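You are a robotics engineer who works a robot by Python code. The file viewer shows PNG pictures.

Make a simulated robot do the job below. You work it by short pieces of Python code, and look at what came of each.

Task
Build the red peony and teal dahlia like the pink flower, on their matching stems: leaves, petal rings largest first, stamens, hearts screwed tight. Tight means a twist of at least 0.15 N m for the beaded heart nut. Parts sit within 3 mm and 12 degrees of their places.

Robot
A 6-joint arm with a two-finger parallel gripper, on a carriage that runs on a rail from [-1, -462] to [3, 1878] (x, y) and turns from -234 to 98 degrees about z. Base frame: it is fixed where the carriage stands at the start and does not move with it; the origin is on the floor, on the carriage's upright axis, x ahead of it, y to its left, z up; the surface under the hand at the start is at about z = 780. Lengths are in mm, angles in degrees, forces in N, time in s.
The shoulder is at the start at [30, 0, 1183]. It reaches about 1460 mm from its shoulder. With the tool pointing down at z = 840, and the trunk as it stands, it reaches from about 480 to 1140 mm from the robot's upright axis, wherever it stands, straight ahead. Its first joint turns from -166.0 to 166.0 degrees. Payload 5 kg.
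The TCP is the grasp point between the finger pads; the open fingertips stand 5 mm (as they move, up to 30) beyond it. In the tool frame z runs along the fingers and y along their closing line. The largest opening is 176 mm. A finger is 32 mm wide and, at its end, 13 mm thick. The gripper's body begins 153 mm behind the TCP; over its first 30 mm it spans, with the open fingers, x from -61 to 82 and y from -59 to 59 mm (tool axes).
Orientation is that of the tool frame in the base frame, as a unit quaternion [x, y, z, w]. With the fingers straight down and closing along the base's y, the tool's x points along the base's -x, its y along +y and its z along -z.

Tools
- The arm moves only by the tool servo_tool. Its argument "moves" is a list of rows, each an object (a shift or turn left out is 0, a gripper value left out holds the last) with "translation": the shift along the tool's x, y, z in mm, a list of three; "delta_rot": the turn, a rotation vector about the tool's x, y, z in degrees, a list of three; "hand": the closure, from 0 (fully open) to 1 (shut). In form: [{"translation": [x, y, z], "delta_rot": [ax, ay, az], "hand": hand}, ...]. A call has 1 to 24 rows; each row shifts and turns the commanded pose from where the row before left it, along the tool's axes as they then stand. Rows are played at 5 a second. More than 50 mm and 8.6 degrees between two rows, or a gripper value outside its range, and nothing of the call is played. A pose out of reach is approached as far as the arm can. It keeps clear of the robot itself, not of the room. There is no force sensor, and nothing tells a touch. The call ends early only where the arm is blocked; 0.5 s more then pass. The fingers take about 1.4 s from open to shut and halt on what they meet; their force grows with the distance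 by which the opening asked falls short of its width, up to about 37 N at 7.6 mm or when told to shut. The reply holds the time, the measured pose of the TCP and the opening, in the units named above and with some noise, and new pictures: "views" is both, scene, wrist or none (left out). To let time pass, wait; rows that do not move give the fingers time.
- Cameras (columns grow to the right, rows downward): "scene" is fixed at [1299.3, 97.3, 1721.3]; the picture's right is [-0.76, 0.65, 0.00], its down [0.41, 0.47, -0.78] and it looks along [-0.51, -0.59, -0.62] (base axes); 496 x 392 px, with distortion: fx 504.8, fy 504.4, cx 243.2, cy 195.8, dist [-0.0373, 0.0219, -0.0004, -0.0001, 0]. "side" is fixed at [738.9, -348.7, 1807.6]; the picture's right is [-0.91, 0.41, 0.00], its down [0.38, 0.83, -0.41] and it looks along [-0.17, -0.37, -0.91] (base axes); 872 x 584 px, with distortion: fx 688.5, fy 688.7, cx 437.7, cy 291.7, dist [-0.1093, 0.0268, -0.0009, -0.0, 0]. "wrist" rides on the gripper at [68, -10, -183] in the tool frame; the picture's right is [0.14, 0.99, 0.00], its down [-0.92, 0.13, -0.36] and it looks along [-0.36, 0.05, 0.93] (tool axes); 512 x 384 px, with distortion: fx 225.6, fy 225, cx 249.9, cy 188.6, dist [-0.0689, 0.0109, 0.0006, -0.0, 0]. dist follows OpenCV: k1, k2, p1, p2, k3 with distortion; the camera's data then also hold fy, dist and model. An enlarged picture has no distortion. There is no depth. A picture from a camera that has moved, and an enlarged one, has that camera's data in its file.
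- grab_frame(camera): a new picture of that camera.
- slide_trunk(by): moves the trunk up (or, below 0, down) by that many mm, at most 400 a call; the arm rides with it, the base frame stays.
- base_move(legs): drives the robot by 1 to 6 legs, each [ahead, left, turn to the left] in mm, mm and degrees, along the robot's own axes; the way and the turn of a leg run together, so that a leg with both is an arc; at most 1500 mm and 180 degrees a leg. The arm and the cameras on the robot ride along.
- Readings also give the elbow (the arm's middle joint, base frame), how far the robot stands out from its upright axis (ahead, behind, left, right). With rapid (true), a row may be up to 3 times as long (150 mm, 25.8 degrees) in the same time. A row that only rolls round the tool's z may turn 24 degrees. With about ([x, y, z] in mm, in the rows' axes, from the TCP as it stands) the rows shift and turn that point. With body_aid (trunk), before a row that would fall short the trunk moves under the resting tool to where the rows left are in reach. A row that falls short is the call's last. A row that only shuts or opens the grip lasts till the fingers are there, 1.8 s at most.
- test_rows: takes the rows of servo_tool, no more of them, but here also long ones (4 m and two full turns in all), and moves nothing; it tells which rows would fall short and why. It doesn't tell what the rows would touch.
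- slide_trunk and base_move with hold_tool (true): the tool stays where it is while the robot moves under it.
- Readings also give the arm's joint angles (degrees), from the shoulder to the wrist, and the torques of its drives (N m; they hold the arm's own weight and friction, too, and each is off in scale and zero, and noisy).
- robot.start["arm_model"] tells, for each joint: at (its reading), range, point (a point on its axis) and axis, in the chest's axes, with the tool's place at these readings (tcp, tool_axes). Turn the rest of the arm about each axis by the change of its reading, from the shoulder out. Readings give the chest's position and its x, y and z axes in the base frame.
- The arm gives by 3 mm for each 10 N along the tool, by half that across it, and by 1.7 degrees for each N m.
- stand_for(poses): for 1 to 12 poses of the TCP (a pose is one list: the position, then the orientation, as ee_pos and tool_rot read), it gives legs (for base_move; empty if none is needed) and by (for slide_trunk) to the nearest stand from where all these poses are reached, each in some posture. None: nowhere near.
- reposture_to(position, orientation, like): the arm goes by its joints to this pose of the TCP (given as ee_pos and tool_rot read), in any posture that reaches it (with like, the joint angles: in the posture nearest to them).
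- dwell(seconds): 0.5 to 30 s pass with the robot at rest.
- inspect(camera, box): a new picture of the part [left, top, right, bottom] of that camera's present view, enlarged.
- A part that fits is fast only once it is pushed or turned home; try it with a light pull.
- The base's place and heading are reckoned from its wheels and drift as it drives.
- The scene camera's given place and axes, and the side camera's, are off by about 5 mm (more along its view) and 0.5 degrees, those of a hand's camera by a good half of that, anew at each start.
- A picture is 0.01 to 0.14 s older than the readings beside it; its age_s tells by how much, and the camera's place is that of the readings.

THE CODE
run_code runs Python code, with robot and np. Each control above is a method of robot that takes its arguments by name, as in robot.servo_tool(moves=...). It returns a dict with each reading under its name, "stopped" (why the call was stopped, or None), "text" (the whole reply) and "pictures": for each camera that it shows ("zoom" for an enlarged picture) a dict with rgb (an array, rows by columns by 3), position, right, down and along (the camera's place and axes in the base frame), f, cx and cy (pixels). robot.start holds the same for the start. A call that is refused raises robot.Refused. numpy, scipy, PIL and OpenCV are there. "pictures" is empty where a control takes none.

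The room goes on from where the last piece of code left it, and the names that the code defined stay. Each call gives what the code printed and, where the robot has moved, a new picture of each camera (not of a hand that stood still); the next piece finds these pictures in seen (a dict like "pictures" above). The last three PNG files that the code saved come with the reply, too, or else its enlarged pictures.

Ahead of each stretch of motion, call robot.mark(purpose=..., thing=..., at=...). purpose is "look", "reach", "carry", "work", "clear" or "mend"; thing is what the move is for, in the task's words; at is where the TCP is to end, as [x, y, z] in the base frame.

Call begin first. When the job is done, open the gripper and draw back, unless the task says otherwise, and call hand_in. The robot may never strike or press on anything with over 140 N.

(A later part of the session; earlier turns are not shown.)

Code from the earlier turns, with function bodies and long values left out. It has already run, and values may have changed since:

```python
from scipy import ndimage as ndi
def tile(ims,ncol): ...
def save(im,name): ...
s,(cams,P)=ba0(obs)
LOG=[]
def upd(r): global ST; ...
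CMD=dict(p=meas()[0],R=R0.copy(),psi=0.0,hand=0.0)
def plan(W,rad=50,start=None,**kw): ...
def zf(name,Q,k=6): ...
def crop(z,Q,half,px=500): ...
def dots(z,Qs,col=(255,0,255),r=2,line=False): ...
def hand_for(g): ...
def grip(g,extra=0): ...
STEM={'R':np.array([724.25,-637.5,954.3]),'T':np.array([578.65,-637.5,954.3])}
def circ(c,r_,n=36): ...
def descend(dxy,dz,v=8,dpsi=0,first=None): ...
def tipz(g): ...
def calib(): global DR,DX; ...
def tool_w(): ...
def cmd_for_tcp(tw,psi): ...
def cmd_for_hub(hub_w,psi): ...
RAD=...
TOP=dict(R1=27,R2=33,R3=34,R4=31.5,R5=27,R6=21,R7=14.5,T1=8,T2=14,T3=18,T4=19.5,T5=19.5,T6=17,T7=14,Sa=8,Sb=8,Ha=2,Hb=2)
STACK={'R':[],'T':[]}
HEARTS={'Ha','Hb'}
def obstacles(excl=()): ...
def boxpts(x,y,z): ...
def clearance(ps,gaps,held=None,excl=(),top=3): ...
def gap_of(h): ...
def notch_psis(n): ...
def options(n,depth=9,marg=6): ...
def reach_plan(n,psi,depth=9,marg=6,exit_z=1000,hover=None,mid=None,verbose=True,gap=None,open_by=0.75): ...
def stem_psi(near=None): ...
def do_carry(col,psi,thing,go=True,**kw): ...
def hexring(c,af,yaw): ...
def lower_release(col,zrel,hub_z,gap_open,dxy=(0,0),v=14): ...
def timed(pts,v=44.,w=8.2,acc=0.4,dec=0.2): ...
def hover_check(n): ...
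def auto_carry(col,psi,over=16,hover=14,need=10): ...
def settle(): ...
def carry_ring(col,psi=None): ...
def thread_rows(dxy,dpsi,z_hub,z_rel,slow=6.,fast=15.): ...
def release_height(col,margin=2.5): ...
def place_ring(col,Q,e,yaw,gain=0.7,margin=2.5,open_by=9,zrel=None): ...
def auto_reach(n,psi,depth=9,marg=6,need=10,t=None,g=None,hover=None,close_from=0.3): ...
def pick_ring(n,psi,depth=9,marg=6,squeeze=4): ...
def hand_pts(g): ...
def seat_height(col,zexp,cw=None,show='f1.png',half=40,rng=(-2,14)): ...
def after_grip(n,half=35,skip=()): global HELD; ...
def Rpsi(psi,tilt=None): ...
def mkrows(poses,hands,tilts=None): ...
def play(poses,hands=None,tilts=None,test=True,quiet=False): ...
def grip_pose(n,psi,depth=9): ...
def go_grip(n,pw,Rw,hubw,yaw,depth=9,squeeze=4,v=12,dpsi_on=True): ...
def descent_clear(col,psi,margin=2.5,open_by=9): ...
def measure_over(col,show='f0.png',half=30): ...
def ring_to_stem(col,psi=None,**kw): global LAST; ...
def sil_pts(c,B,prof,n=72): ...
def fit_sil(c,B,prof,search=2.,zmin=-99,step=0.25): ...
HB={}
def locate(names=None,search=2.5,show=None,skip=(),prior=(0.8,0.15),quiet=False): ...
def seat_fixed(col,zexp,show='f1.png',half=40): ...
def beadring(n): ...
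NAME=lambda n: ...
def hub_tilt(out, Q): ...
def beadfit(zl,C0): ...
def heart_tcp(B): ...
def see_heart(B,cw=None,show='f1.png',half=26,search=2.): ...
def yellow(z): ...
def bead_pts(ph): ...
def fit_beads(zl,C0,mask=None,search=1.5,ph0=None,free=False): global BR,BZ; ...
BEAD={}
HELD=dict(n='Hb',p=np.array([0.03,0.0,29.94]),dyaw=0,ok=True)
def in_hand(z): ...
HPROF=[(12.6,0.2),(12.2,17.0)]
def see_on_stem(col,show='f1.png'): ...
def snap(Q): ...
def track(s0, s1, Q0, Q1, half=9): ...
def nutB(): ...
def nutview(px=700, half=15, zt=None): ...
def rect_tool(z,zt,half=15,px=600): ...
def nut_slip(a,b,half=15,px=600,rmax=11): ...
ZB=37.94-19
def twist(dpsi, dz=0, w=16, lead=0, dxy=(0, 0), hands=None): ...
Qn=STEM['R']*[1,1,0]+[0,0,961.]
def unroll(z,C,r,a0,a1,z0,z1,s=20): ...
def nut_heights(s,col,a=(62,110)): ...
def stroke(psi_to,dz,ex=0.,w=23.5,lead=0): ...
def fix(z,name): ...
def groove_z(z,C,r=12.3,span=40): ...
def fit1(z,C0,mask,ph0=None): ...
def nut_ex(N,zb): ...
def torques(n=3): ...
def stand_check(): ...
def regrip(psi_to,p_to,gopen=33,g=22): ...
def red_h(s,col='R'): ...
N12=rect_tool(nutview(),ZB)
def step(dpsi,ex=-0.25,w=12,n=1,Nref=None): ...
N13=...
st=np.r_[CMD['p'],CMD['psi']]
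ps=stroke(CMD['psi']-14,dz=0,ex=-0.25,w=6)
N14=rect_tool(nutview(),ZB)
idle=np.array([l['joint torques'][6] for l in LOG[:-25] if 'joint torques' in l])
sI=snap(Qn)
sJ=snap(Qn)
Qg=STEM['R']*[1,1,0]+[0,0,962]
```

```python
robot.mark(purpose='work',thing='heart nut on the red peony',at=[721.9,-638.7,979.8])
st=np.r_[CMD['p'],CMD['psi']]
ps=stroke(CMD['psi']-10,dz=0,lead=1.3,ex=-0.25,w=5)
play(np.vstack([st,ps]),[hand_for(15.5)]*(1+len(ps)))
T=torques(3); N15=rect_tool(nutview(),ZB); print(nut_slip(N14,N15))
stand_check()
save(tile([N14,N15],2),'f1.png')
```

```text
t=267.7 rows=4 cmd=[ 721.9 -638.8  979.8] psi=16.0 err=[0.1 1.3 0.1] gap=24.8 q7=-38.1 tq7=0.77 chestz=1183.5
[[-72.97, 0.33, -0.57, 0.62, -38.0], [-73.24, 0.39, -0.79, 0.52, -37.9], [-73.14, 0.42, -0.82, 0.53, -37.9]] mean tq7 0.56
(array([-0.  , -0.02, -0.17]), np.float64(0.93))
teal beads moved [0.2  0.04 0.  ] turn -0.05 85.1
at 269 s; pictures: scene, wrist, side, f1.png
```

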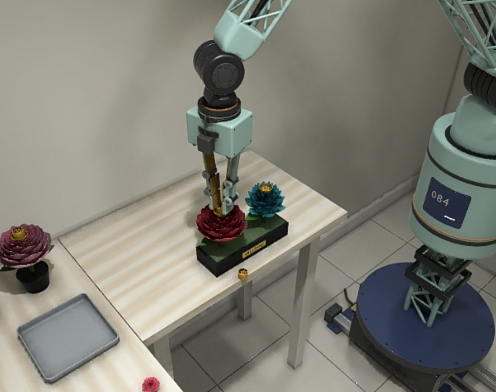

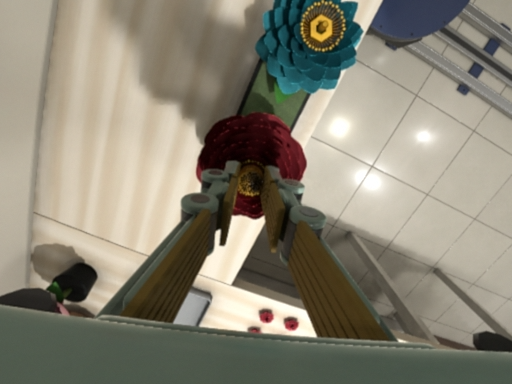

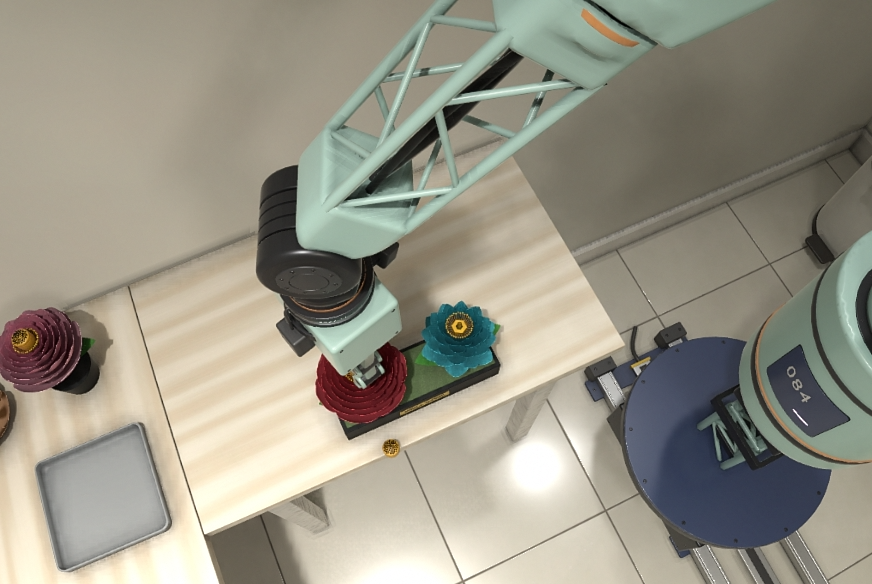

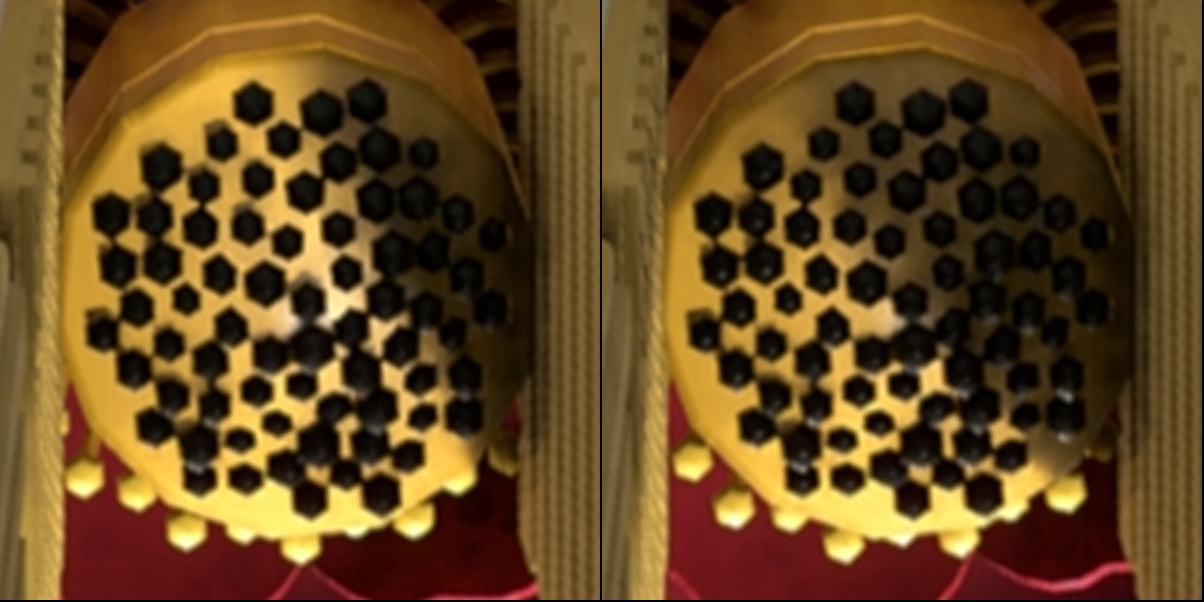

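```python
_obs0=globals().get('_obs0',obstacles)
DONE=['R']
def obstacles(excl=()):
    return _obs0(excl)+[('nut'+c,'c',STEM[c][:2],13,965.) for c in DONE if 'nut'+c not in excl]
B=HB['Ha'].copy(); o=[]
for cn in('side','scene'):
    z=zf(cn,B+[0,0,9]); Bf,sc=fit_sil(z,B,HPROF,search=2.); print(cn,Bf.round(2),round(sc,2)); o.append(crop(z,B+[0,0,9],26,520)['rgb'])
save(tile(o,2),'f1.png')
calib()
print(P['Ha'],TOP['Ha'],{n:RAD[n] for n in STACK['R']})
tH=cmd_for_tcp(heart_tcp(B),90); print(tH)
p0=np.r_[CMD['p'],CMD['psi']]
W=[p0+[0,0,34,10],[tH[0],tH[1]+22,p0[2]+34,88],[tH[0],tH[1]+14,tH[2]+60,90],tH+[0,0,16,0]]
ps=plan(W,rad=[18,45,40])
print(ps.round(1))
print(clearance(ps,[37]*len(ps),excl=(),top=8))
sv=dict(CMD); CMD.update(p=ps[-1][:3],psi=90); print(clearance(np.array([tH]),[37],excl=('Ha',),top=6),clearance(np.array([tH]),[24],excl=('Ha',),top=6)); CMD.update(sv)
```

```text
side [ 723.68 -556.38  782.3 ] 0.72
scene [ 723.37 -556.72  782.3 ] 0.87
[ 723.6473387  -556.26147197  801.3       ] 2 {'R1': 63.5, 'R2': 57.5, 'R3': 52, 'R4': 45, 'R5': 37.5, 'R6': 30.5, 'R7': 23.5, 'Sb': 19}
[ 721.74682426 -557.33462628  817.17672468   90.        ]
[[ 721.9 -638.8  990.8   19.2]
 [ 721.8 -637.6 1010.5   25.7]
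 [ 721.8 -625.7 1013.8   33.8]
 [ 721.8 -612.2 1013.8   41.9]
 [ 721.8 -598.7 1013.8   50. ]
 [ 721.8 -585.2 1013.8   58.1]
 [ 721.8 -571.7 1013.8   66.2]
 [ 721.8 -558.1 1013.8   74.3]
 [ 721.8 -544.7 1012.4   82.4]
 [ 721.7 -537.6  979.    88.4]
 [ 721.7 -539.9  935.6   89.1]
 [ 721.7 -542.7  897.5   89.7]
 [ 721.7 -547.6  868.4   89.9]
 [ 721.7 -552.7  848.1   90. ]
 [ 721.7 -556.3  836.5   90. ]
 [ 721.7 -557.3  833.2   90. ]]
[('onR1', 2.0, 16.0), ('onR7', 3.0, 0.0), ('onSb', 3.0, 0.0), ('onR6', 4.5, 0.0), ('nutR', 5.4, 0.0), ('onR5', 6.5, 0.0), ('Ha', 7.2, 16.0), ('onR2', 8.0, 16.0)]
[('onR1', 2.0, 0.0), ('onR2', 8.0, 0.0), ('onR3', 13.5, 0.0), ('stand', 18.3, 0.8), ('nutR', 20.2, 1.0), ('onR4', 20.5, 0.0)] [('onR1', -0.1, 0.0), ('onR2', 5.9, 0.0), ('onR3', 11.4, 0.0), ('stand', 18.3, 0.8), ('onR4', 18.4, 0.0), ('nutR', 20.2, 1.0)]
at 269 s; pictures: f1.png
```

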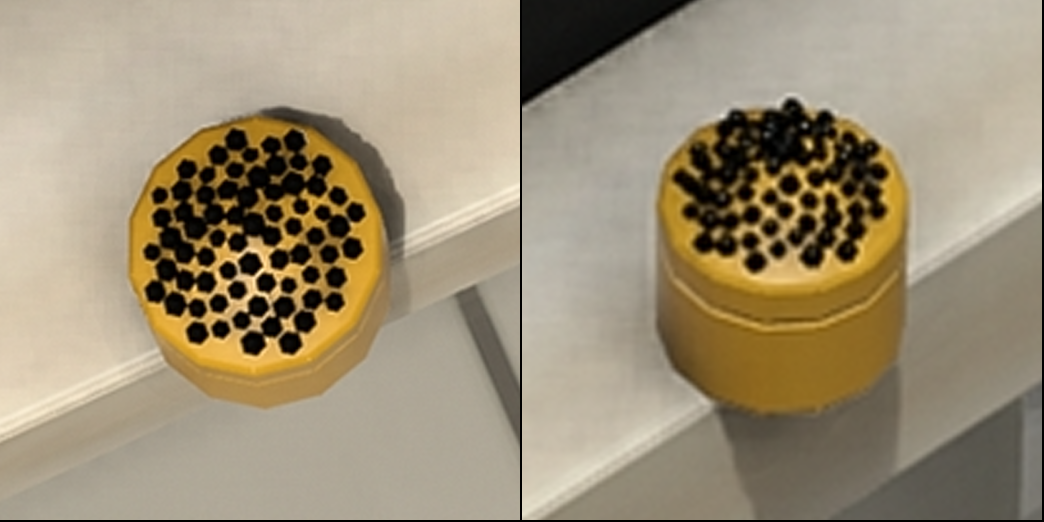

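```python
tH=cmd_for_tcp(heart_tcp(B)+[0,2.2,0],90)
p0=np.r_[CMD['p'],CMD['psi']]
W=[p0+[0,0,34,8],[tH[0],tH[1]+22,p0[2]+34,88],[tH[0],tH[1]+14,tH[2]+60,90],tH+[0,0,17,0]]
ps=plan(W,rad=[18,45,40])
print(clearance(ps,[37]*len(ps),excl=(),top=8))
robot.mark(purpose='clear',thing='heart nut on the red peony',at=[float(x) for x in p0[:3]+[0,0,34]])
grip(37)
robot.mark(purpose='reach',thing='heart nut for the teal dahlia',at=[float(x) for x in tH[:3]])
play(ps)
settle()
pw,Rw=tool_w(); g=ST['finger_gap']; ims=[]
for cn in('scene','side'):
    c=crop(zf(cn,B+[0,0,25]),B+[0,0,25],45,700)
    for s in(-1,1):
        for xx in(-16,16): dots(c,[pw+Rw@[xx,s*g/2,tipz(g)]],(255,0,255),r=3)
    ims.append(c['rgb'])
save(tile(ims,2),'f1.png')
Qk=np.array([724,-575,895.])
save(tile([crop(zf(cn,Qk),Qk,55,700)['rgb'] for cn in('scene','side')],2),'f2.png')
```

```text
[('onR7', 3.0, 0.0), ('onSb', 3.0, 0.0), ('onR1', 4.1, 16.0), ('onR6', 4.5, 0.0), ('nutR', 5.4, 0.0), ('onR5', 6.5, 0.0), ('Ha', 7.8, 16.0), ('onR4', 10.0, 0.0)]
t=270.6 rows=1 cmd=[ 721.9 -638.8  979.8] psi=16.0 err=[ 0.7  0.7 -0.1] gap=36.3 q7=-37.8 tq7=0.44 chestz=1183.5
t=274.2 rows=16 cmd=[ 721.8 -555.1  834.2] psi=90.0 err=[-0.8  1.   0.4] gap=36.3 q7=-106.2 tq7=0.41 chestz=1183.5
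at 275 s; pictures: scene, wrist, side, f1.png, f2.png
```

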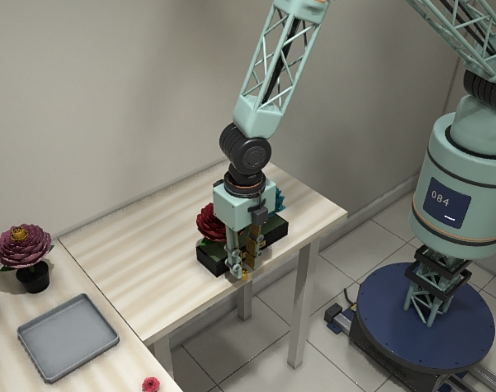

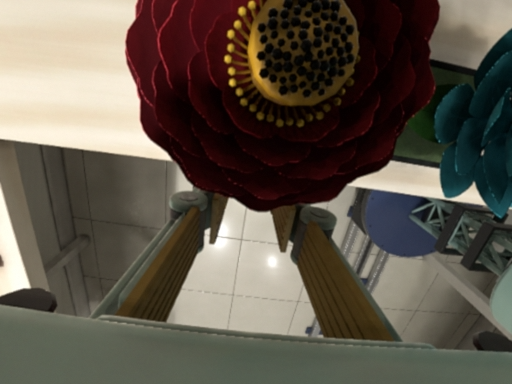

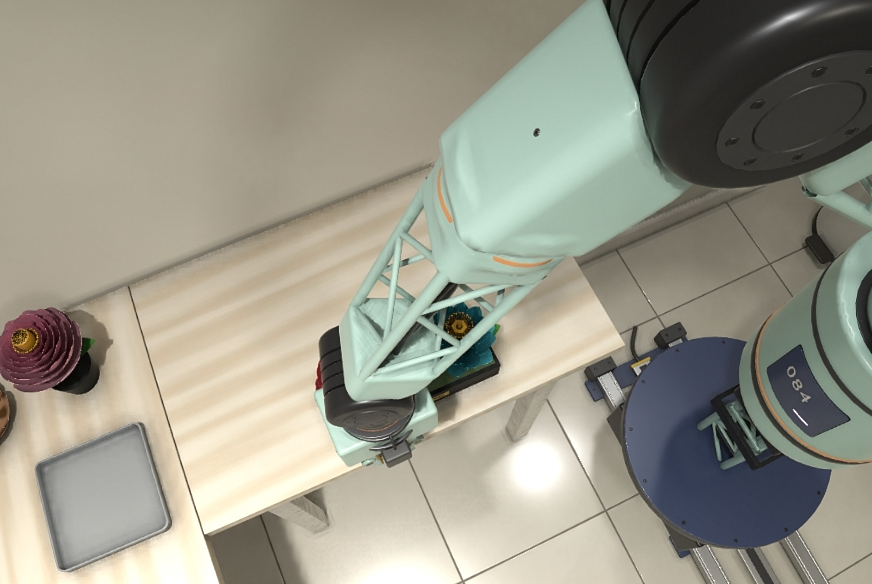

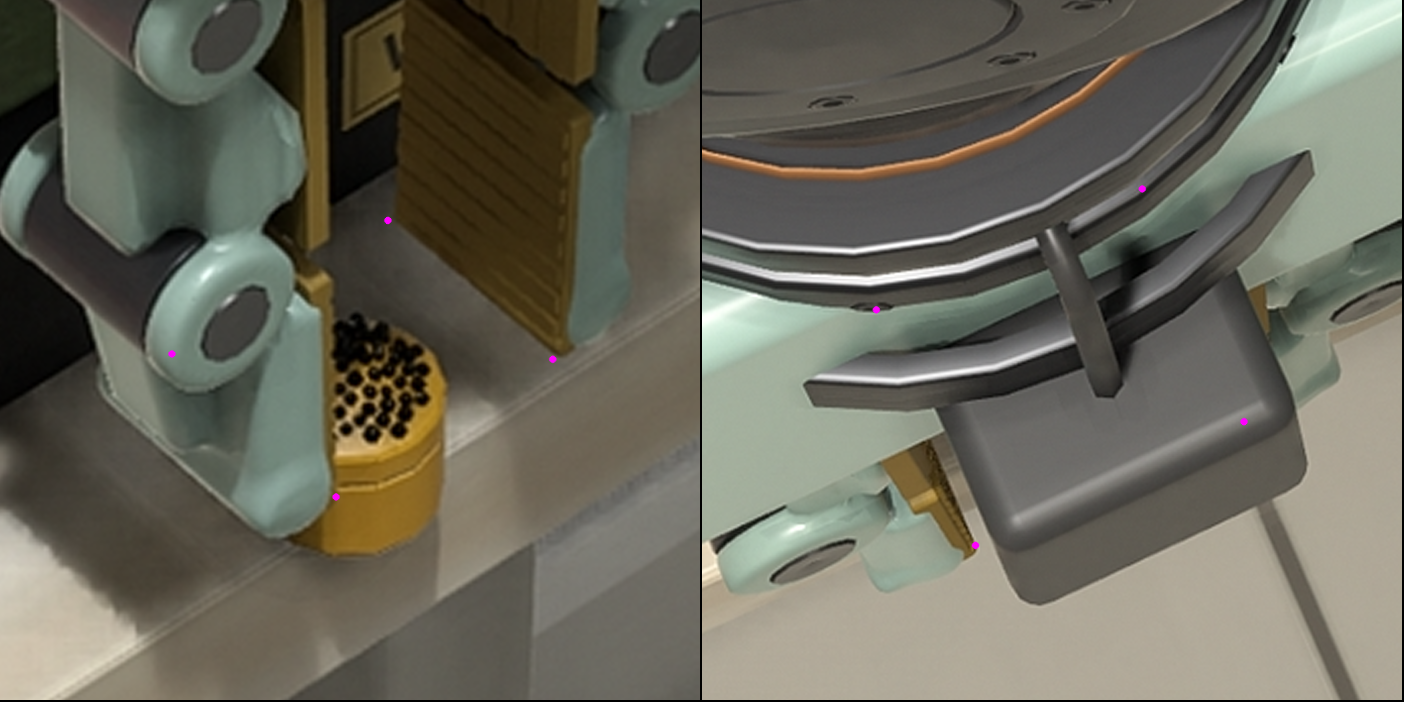

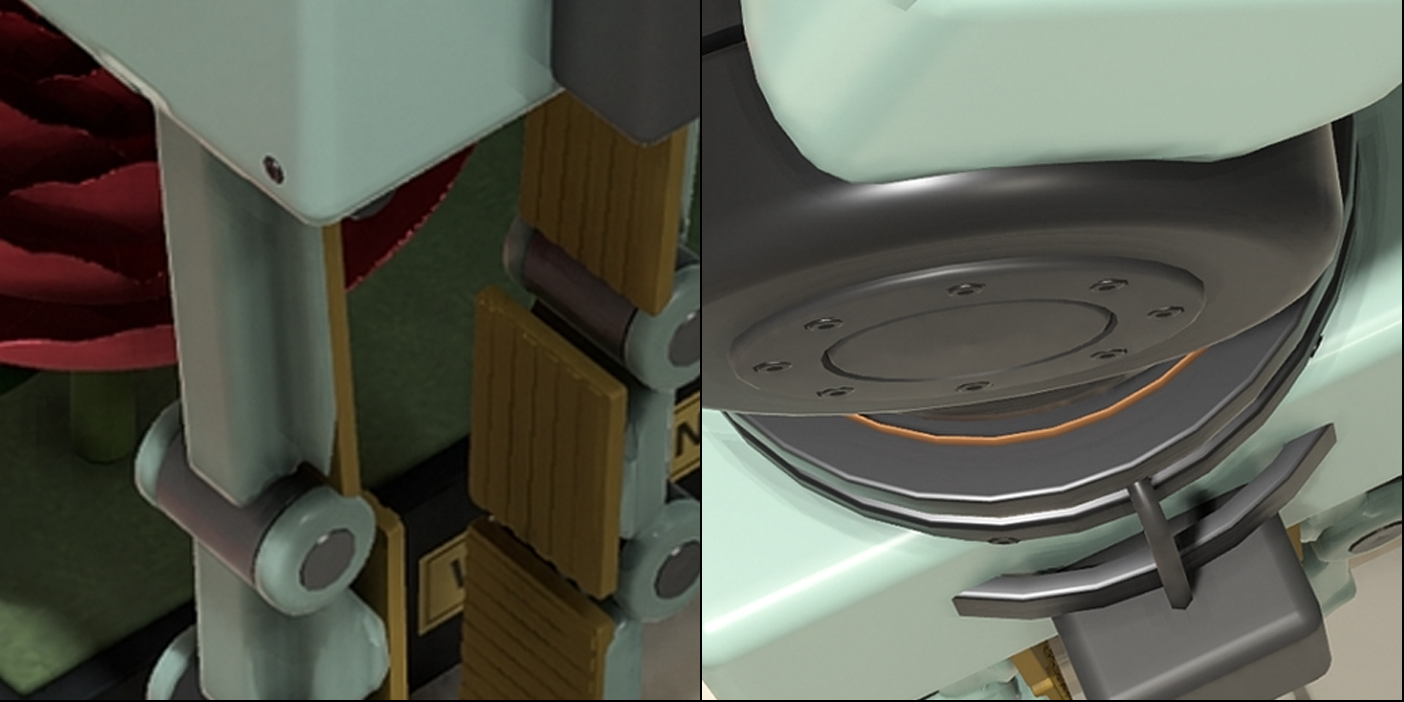

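```python
d=tH[:3]-CMD['p']
ps=descend(d[:2],-d[2],v=8)
play(np.vstack([ps,ps[-1]]),[None]*len(ps)+[hand_for(20)],test=False)
pw,Rw=tool_w(); g=ST['finger_gap']
z=zf('scene',B+[0,0,15]); c=crop(z,B+[0,0,15],35,700)
dots(c,circ(B+[0,0,13.4],12.3,48),(255,0,255),r=2)
save(c['rgb'],'f1.png'); print(ST['joint torques'])
```

```text
t=276.4 rows=5 cmd=[ 721.8 -555.1  817.2] psi=90.0 err=[-0.8  2.3  0.8] gap=24.5 q7=-105.3 tq7=0.38 chestz=1183.5
[-4.19, -71.66, -3.94, -7.68, 0.31, -0.59, 0.38]
at 276 s; pictures: scene, wrist, side, f1.png
```

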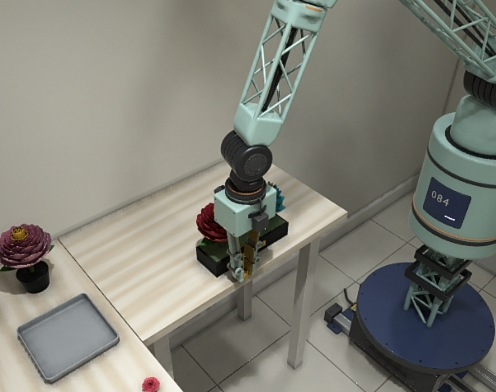

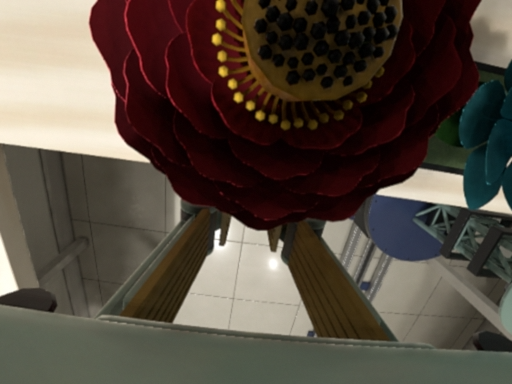

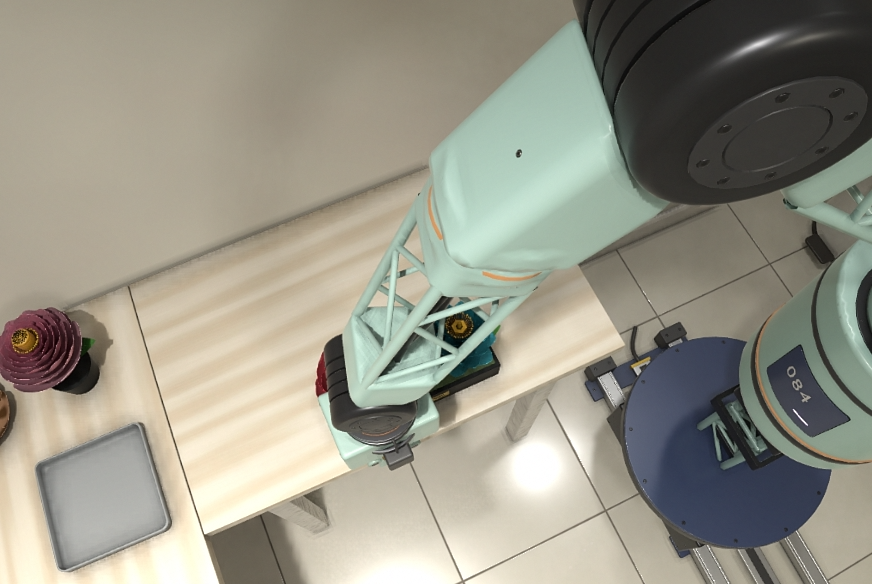

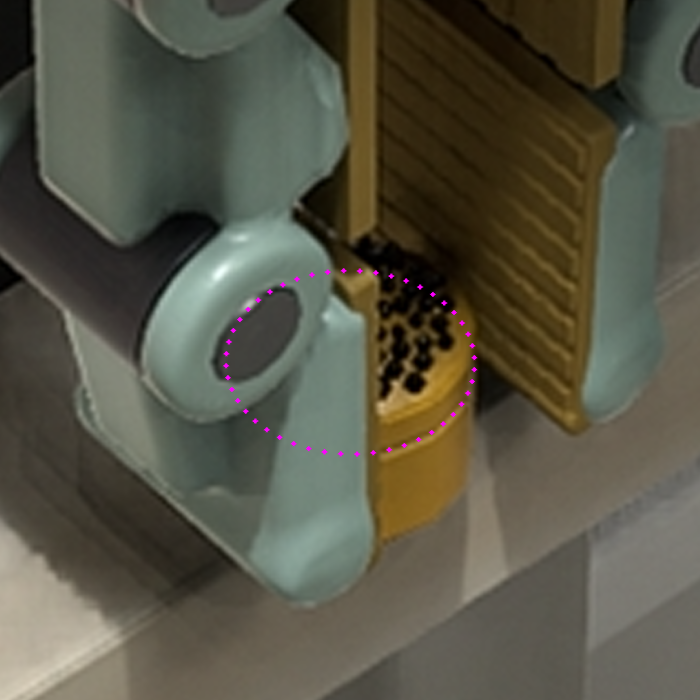

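```python
pw,Rw=tool_w()
HELD=dict(n='Ha',p=Rw.T@(B+[0,0,8]-pw),dyaw=0,ok=True); HELD['p'][1]=0; print(HELD)
TOP['Ha']=12; HEARTS.discard('Ha')
tgt=cmd_for_hub(STEM['T']+[0,0,11.5],90); print(tgt)
p0=np.r_[CMD['p'],CMD['psi']]
best=None
for xm in(700,680,660):
  for zm_ in(985,1000,1012):
    W=[p0+[0,6,14,0],p0+[0,16,60,0],[xm,p0[1]+10,zm_,90],tgt+[14,10,20,0],tgt+[0,0,12,0],tgt]
    ps=plan(W,rad=[8,30,60,14,8])
    cl=clearance(ps,[24.5]*len(ps),held=HELD,excl=('Ha',),top=6); print(xm,zm_,len(ps),cl)
```

```text
{'n': 'Ha', 'p': array([ 2.24620256,  0.        , 29.90803371]), 'dyaw': 0, 'ok': True}
[ 576.01843199 -635.87411567  992.90579214   90.        ]
700 985 11 [('onR1', 2.1, 0.0), ('stemT', 6.0, 11.0), ('onSa', 7.3, 11.0), ('onT7', 7.8, 11.0), ('onR2', 8.1, 0.0), ('onT6', 12.8, 11.0)]
700 1000 12 [('onR1', 2.1, 0.0), ('stemT', 6.0, 12.0), ('onSa', 7.3, 12.0), ('onT7', 7.8, 12.0), ('onR2', 8.1, 0.0), ('onT6', 12.8, 12.0)]
700 1012 12 [('onR1', 2.1, 0.0), ('stemT', 6.0, 12.0), ('onSa', 7.3, 12.0), ('onT7', 7.8, 12.0), ('onR2', 8.1, 0.0), ('onT6', 12.8, 12.0)]
680 985 11 [('onR1', 2.1, 0.0), ('stemT', 6.0, 11.0), ('onSa', 7.3, 11.0), ('onT7', 7.8, 11.0), ('onR2', 8.1, 0.0), ('onT6', 12.8, 11.0)]
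680 1000 11 [('onR1', 2.1, 0.0), ('stemT', 6.0, 11.0), ('onSa', 7.3, 11.0), ('onT7', 7.8, 11.0), ('onR2', 8.1, 0.0), ('onT6', 12.8, 11.0)]
680 1012 12 [('onR1', 2.1, 0.0), ('stemT', 6.0, 12.0), ('onSa', 7.3, 12.0), ('onT7', 7.8, 12.0), ('onR2', 8.1, 0.0), ('onT6', 12.8, 12.0)]
660 985 11 [('onR1', 2.1, 0.0), ('stemT', 6.0, 11.0), ('onSa', 7.3, 11.0), ('onT7', 7.8, 11.0), ('onR2', 8.1, 0.0), ('onT6', 12.8, 11.0)]
660 1000 11 [('onR1', 2.1, 0.0), ('stemT', 6.0, 11.0), ('onSa', 7.3, 11.0), ('onT7', 7.8, 11.0), ('onR2', 8.1, 0.0), ('onT6', 12.8, 11.0)]
660 1012 11 [('onR1', 2.1, 0.0), ('stemT', 6.0, 11.0), ('onSa', 7.3, 11.0), ('onT7', 7.8, 11.0), ('onR2', 8.1, 0.0), ('onT6', 12.8, 11.0)]
at 276 s; pictures: none, as the robot has not moved
```

```python
W=[p0+[0,6,14,0],p0+[0,16,60,0],[680,p0[1]+10,1012,90],tgt+[14,10,24,0],tgt+[0,0,12,0],tgt]
ps=plan(W,rad=[8,30,60,14,8],v=40,acc=0.3); print(ps.round(1))
print(clearance(ps,[24.5]*len(ps),held=HELD,excl=('Ha',),top=8))
robot.mark(purpose='carry',thing='heart nut to the teal dahlia',at=[float(x) for x in tgt[:3]])
play(ps); settle()
Bn=nutB(); print('pred',Bn.round(2))
out=see_heart(Bn,show='f2.png')
pw,Rw=tool_w(); print('in hand',(Rw.T@(out['wrist'][0]-pw)).round(2))
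rel,_=see_on_stem('T','f1.png')
```

```text
[[ 721.8 -550.9  827.4   90. ]
 [ 721.8 -545.3  848.8   90. ]
 [ 719.  -540.5  881.4   90. ]
 [ 709.4 -540.9  917.    90. ]
 [ 698.5 -542.5  952.2   90. ]
 [ 683.9 -547.9  985.3   90. ]
 [ 660.3 -564.1 1007.7   90. ]
 [ 632.8 -587.4 1014.6   90. ]
 [ 608.7 -609.1 1015.9   90. ]
 [ 590.  -625.5 1015.    90. ]
 [ 578.2 -634.4 1005.6   90. ]
 [ 576.  -635.9  995.9   90. ]
 [ 576.  -635.9  992.9   90. ]]
[('onR1', 2.1, 0.0), ('stemT', 6.0, 13.0), ('onSa', 7.3, 13.0), ('onT7', 7.8, 13.0), ('onR2', 8.1, 0.0), ('onT6', 12.8, 13.0), ('onR3', 13.6, 0.0), ('onT5', 18.3, 13.0)]
t=279.3 rows=13 cmd=[ 576.  -635.9  992.9] psi=90.0 err=[ 0.1  1.3 -1. ] gap=24.5 q7=-116.8 tq7=0.44 chestz=1183.5
pred [ 578.8  -637.49  957.8 ]
  side [ 578.6  -637.53  957.8 ] 0.66
  scene [ 580.99 -636.51  957.8 ] 0.6
  wrist [ 578.82 -638.18  957.8 ] 0.97
in hand [ 2.94 -0.01 37.91]
nut pred [ 578.8  -637.49  957.8 ] beads [ 0.44 -1.13] -0.1 67.7 => nut off axis [-0.45  1.14]
at 280 s; pictures: scene, wrist, side, f2.png, f1.png
```

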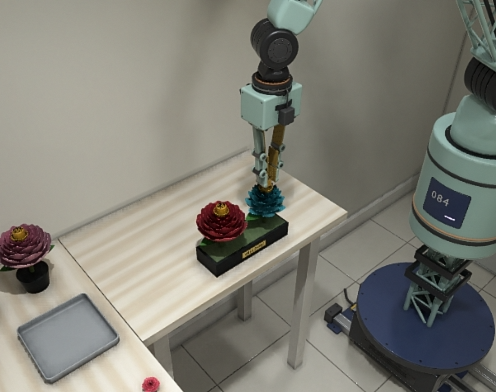

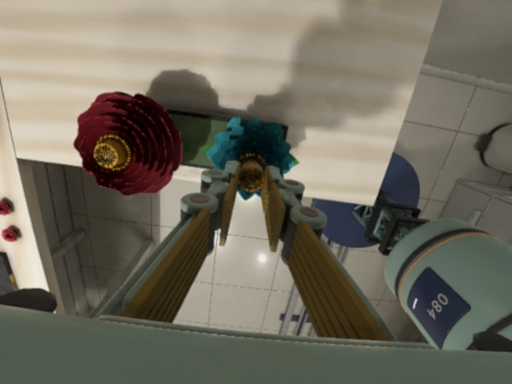

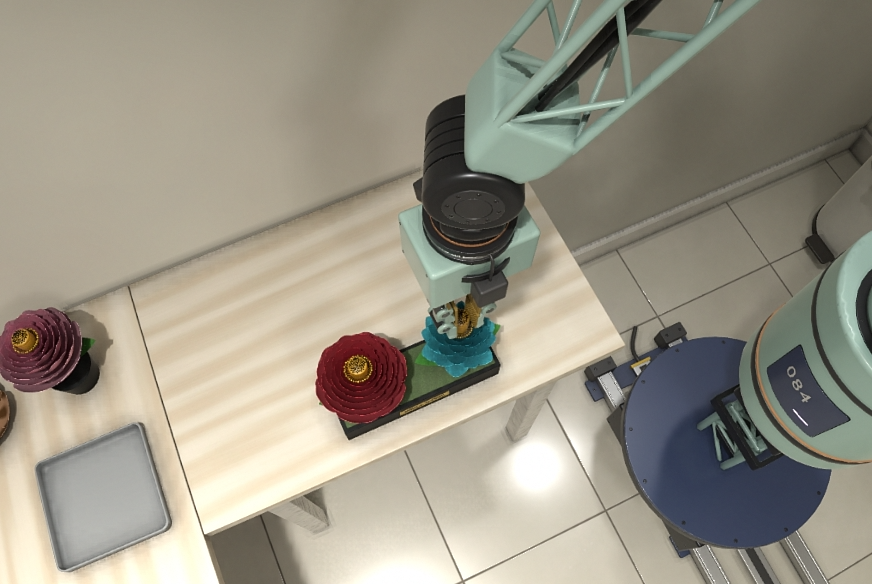

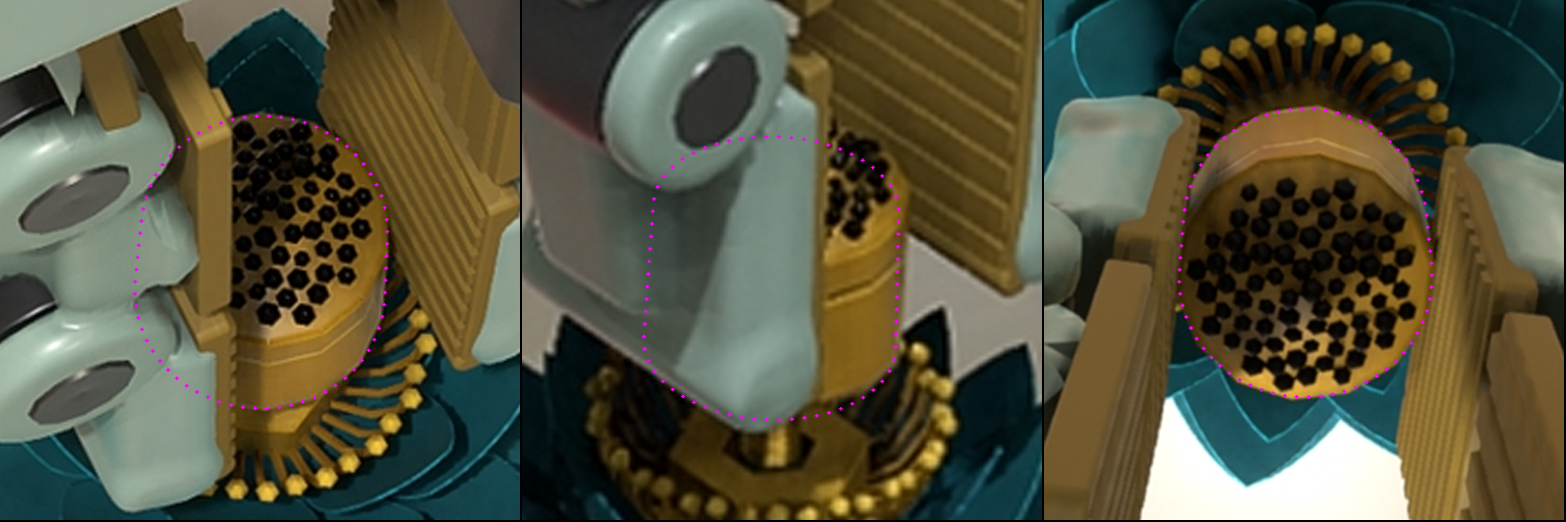

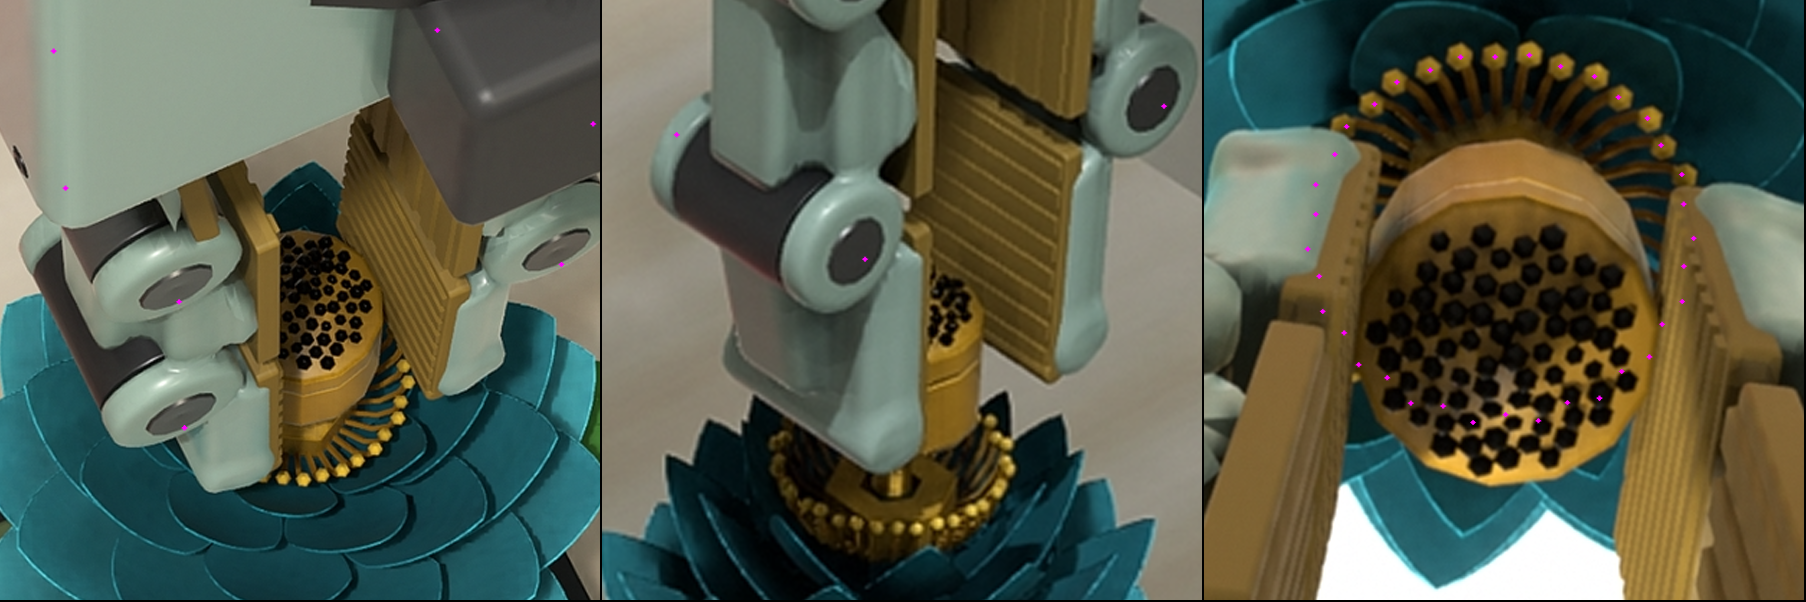

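```python
HELD['p']=np.array([2.9,0,29.9])
M0=rect_tool(nutview(),ZB)
robot.mark(purpose='work',thing='heart nut on the teal dahlia',at=[576.4,-635.7,980.4])
Qt=STEM['T']*[1,1,0]+[0,0,961.]
pw,Rw=tool_w(); Qf=pw+Rw@np.array([-16,(24.5/2+6),tipz(24.5)-10]); 
if Qf[0]<pw[0]: Qf=pw+Rw@np.array([-16,-(24.5/2+6),tipz(24.5)-10])
s0=snap(Qf); tq0=ST['joint torques']
play(descend([0.4,0.15],8.0,v=4,first=2.0),test=False)
print(tq0,ST['joint torques'])
s1=snap(Qf-[0,0,8]); print(track(s0,s1,Qf,Qf+[0.4,0.15,-8],half=7))
def rect_nut(): return rect_tool(nutview(),ZB)
M1=rect_nut(); print(nut_slip(M0,M1))
rel,_=see_on_stem('T','f1.png')
```

```text
t=280.9 rows=4 cmd=[ 576.4 -635.7  984.9] psi=90.0 err=[-0.   0.9  0.1] gap=24.5 q7=-117.0 tq7=0.57 chestz=1183.5
[-3.52, -55.15, -3.92, -10.74, 0.25, -0.45, 0.39] [-3.24, -57.72, -4.37, -10.99, -0.06, -0.49, 0.57]
(array([ 0.4997381 , -0.25877068, -7.80141635]), [0.93, 0.98], array([0.04, 0.04]))
(array([ 0.  , -0.  , -0.02]), np.float64(0.98))
nut pred [ 579.21 -637.98  949.82] beads [ 0.48 -0.57] -0.2 65.4 => nut off axis [-0.09  0.08]
at 281 s; pictures: scene, wrist, side, f1.png
```

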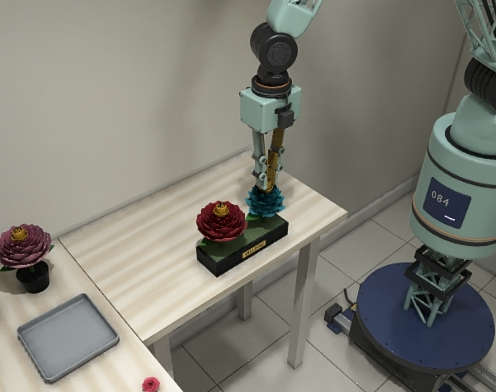

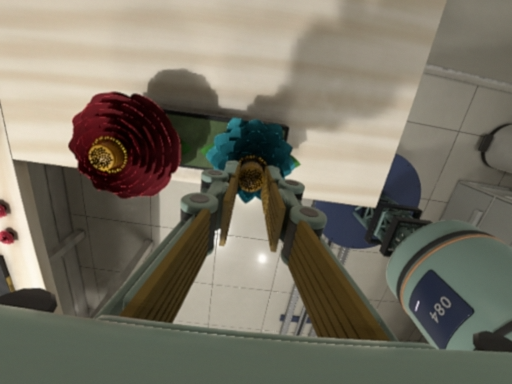

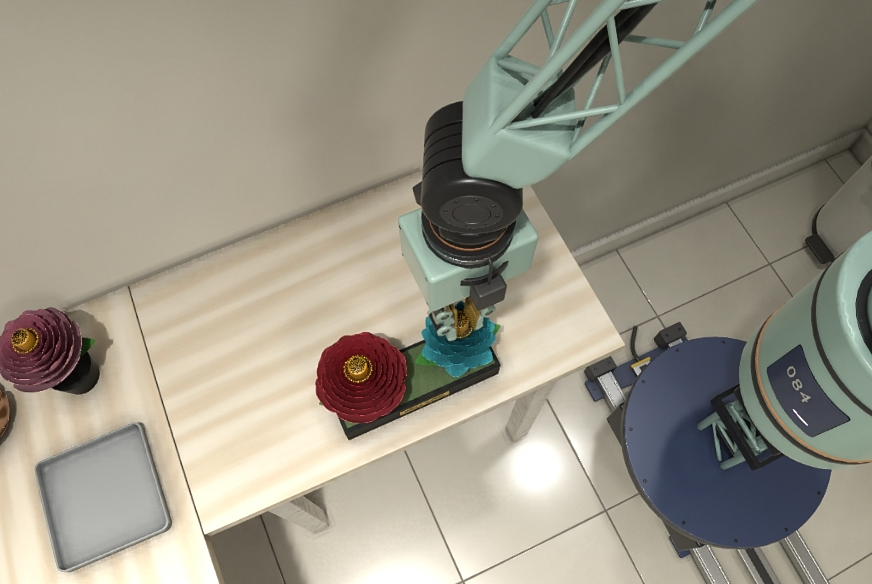

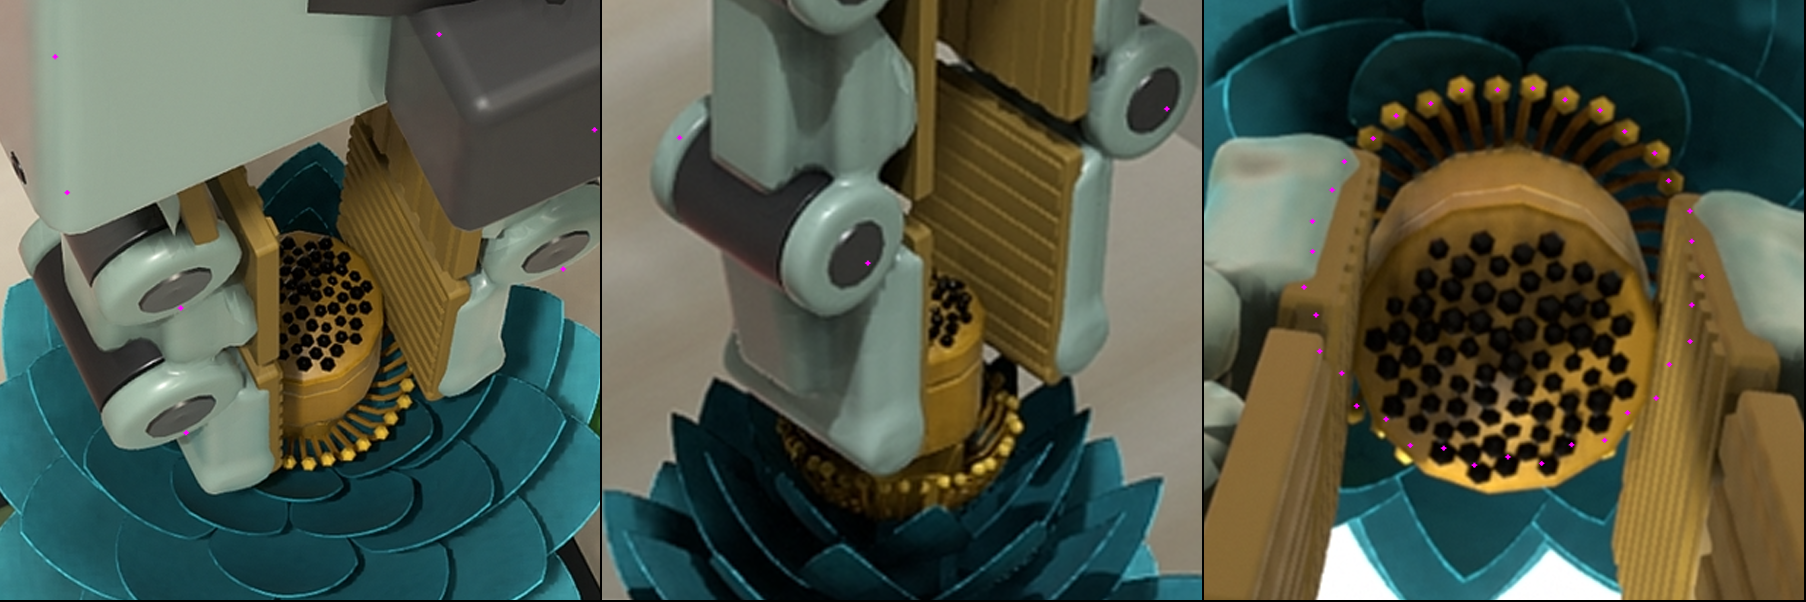

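```python
psd=descend([0,0.1],4.9,v=3)
sv=dict(CMD); CMD.update(p=psd[-1][:3].copy()); ps=stroke(-196.3,dz=0.6,ex=2.8,w=22); CMD.update(sv)
try:
    play(np.vstack([psd,ps]))
except robot.Refused as e:
    print('refused',e)
print(ST['joint torques'],ST['joint angles'],ST['ee_pos'])
M2=rect_nut(); print(nut_slip(M0,M2))
rel,_=see_on_stem('T','f1.png')
```

```text
t=285.4 rows=18 cmd=[ 573.7 -637.6  979.4] psi=-196.3 err=[-0.2 -0.5  3.2] gap=24.5 q7=169.8 tq7=0.3 chestz=1183.5
[-5.02, -52.48, -4.29, -9.86, 0.96, -1.09, 0.3] [27.0, 30.5, 0.0, 124.0, -0.6, 25.7, 169.8] [573.5, -638.1, 982.6]
(array([ 0.09,  0.17, -0.77]), np.float64(0.9))
nut pred [ 579.25 -637.58  944.32] beads [ 1.63 -0.28] 0.4 94.1 => nut off axis [-1.21  0.2 ]
at 285 s; pictures: scene, wrist, side, f1.png
```

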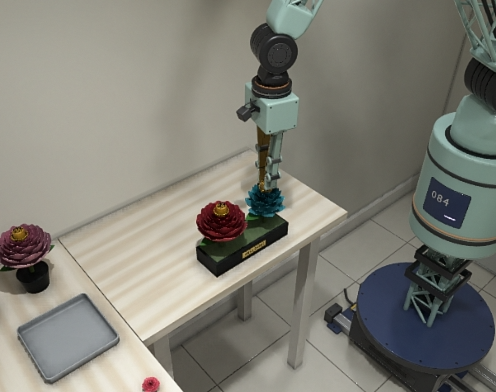

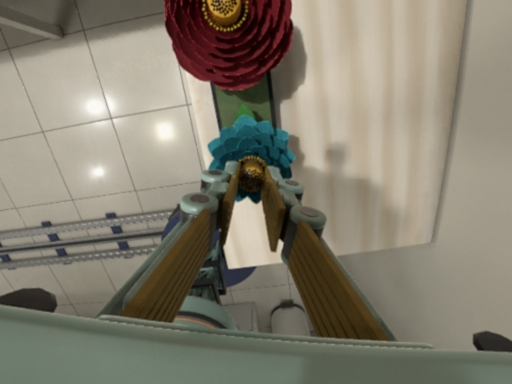

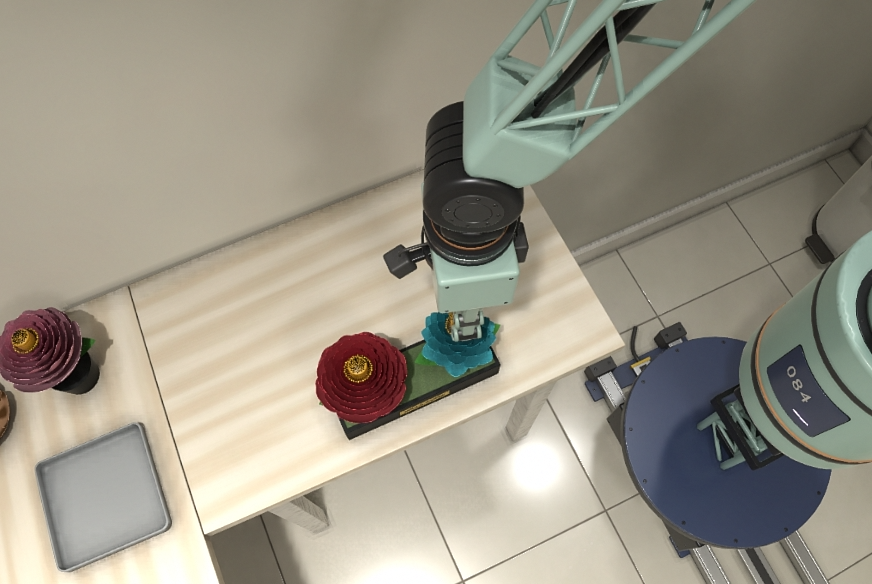

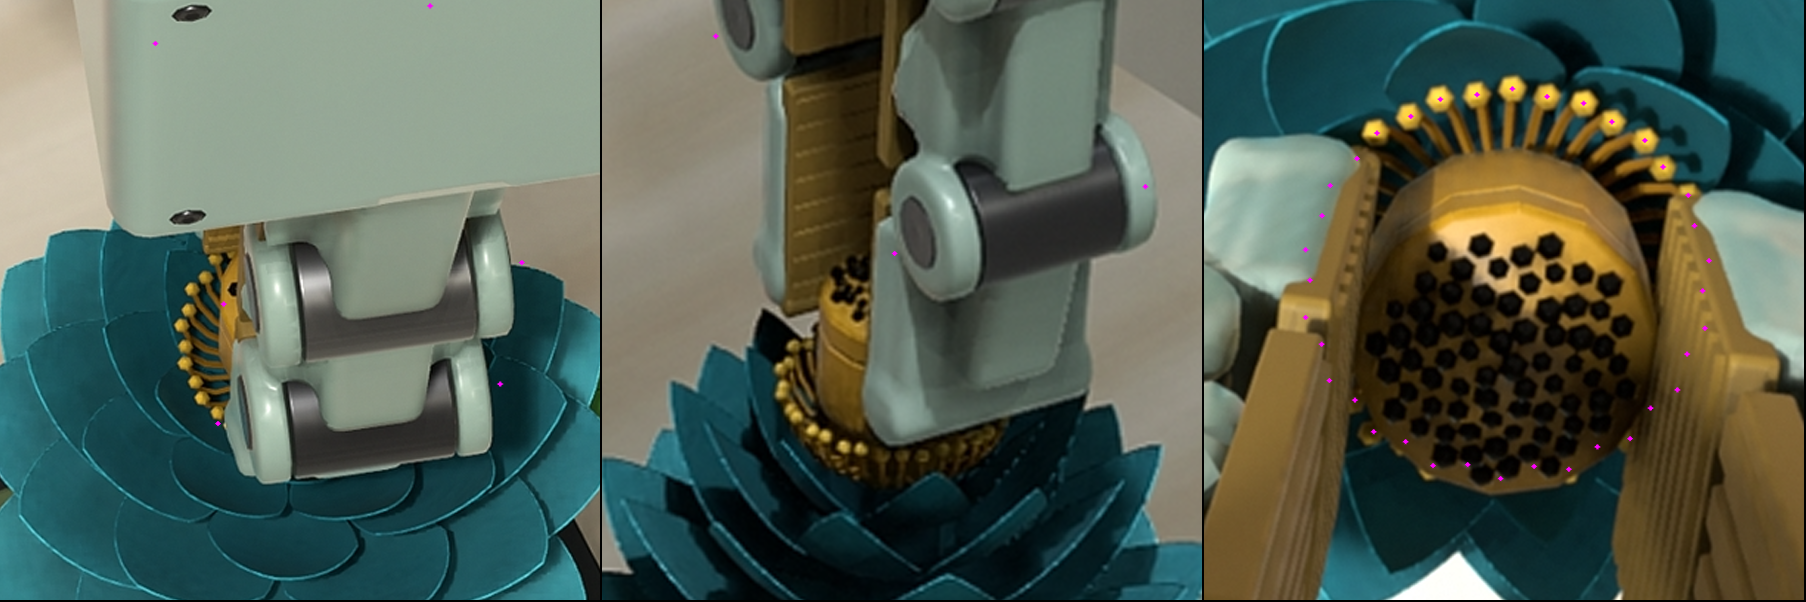

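```python
def nut_h(col,a0,a1,side,show='f1.png'):
    C0=BEAD[col][0]; zr=zf('scene',C0+[0,0,10]); d=(zr['pos']-C0)[:2]; d/=np.linalg.norm(d); nrm=np.array([-d[1],d[0]])
    mask=(lambda p:(p[:,:2]@d>-6)&(p[:,:2]@nrm*side>5)) if side else (lambda p:p[:,:2]@d>-8)
    C,x,sb=fit1(zr,C0,mask,BEAD[col][1])
    az=np.degrees(np.arctan2(d[1],d[0])); im,Z=unroll(zr,C,12.3,az+a0,az+a1,C[2]-4,C[2]+24)
    g=im.astype(float)[...,:2].mean((1,2)); d1=ndi.gaussian_filter1d(g,4,order=1); d2=ndi.gaussian_filter1d(g,5,order=2); m=(Z>C[2]+11)&(Z<C[2]+18.3)
    h=Z[m][np.argmax(d2[m])]-C[2]; h1=Z[m][np.argmax(d1[m])]-C[2]
    print(col,'beads',(C-C0).round(2),round(sb,1),'groove over hub',round(h,2),'edge',round(h1,2))
    c2=crop(zr,C+[0,0,8],24,720); dots(c2,C+bead_pts(x[0]),(0,0,255),r=2); dots(c2,circ(C+[0,0,h],12.3,48),(255,0,255),r=2)
    if show: save(c2['rgb'],show)
    return h
nut_h('R',-30,40,0,'f2.png')
nut_h('T',-62,-25,-1)
```

```text
R beads [0.34 0.05 0.  ] 16.9 groove over hub 13.25 edge 12.85
T beads [ 0.04 -0.34  0.  ] 16.3 groove over hub 17.0 edge 16.55
at 285 s; pictures: f2.png, f1.png
```

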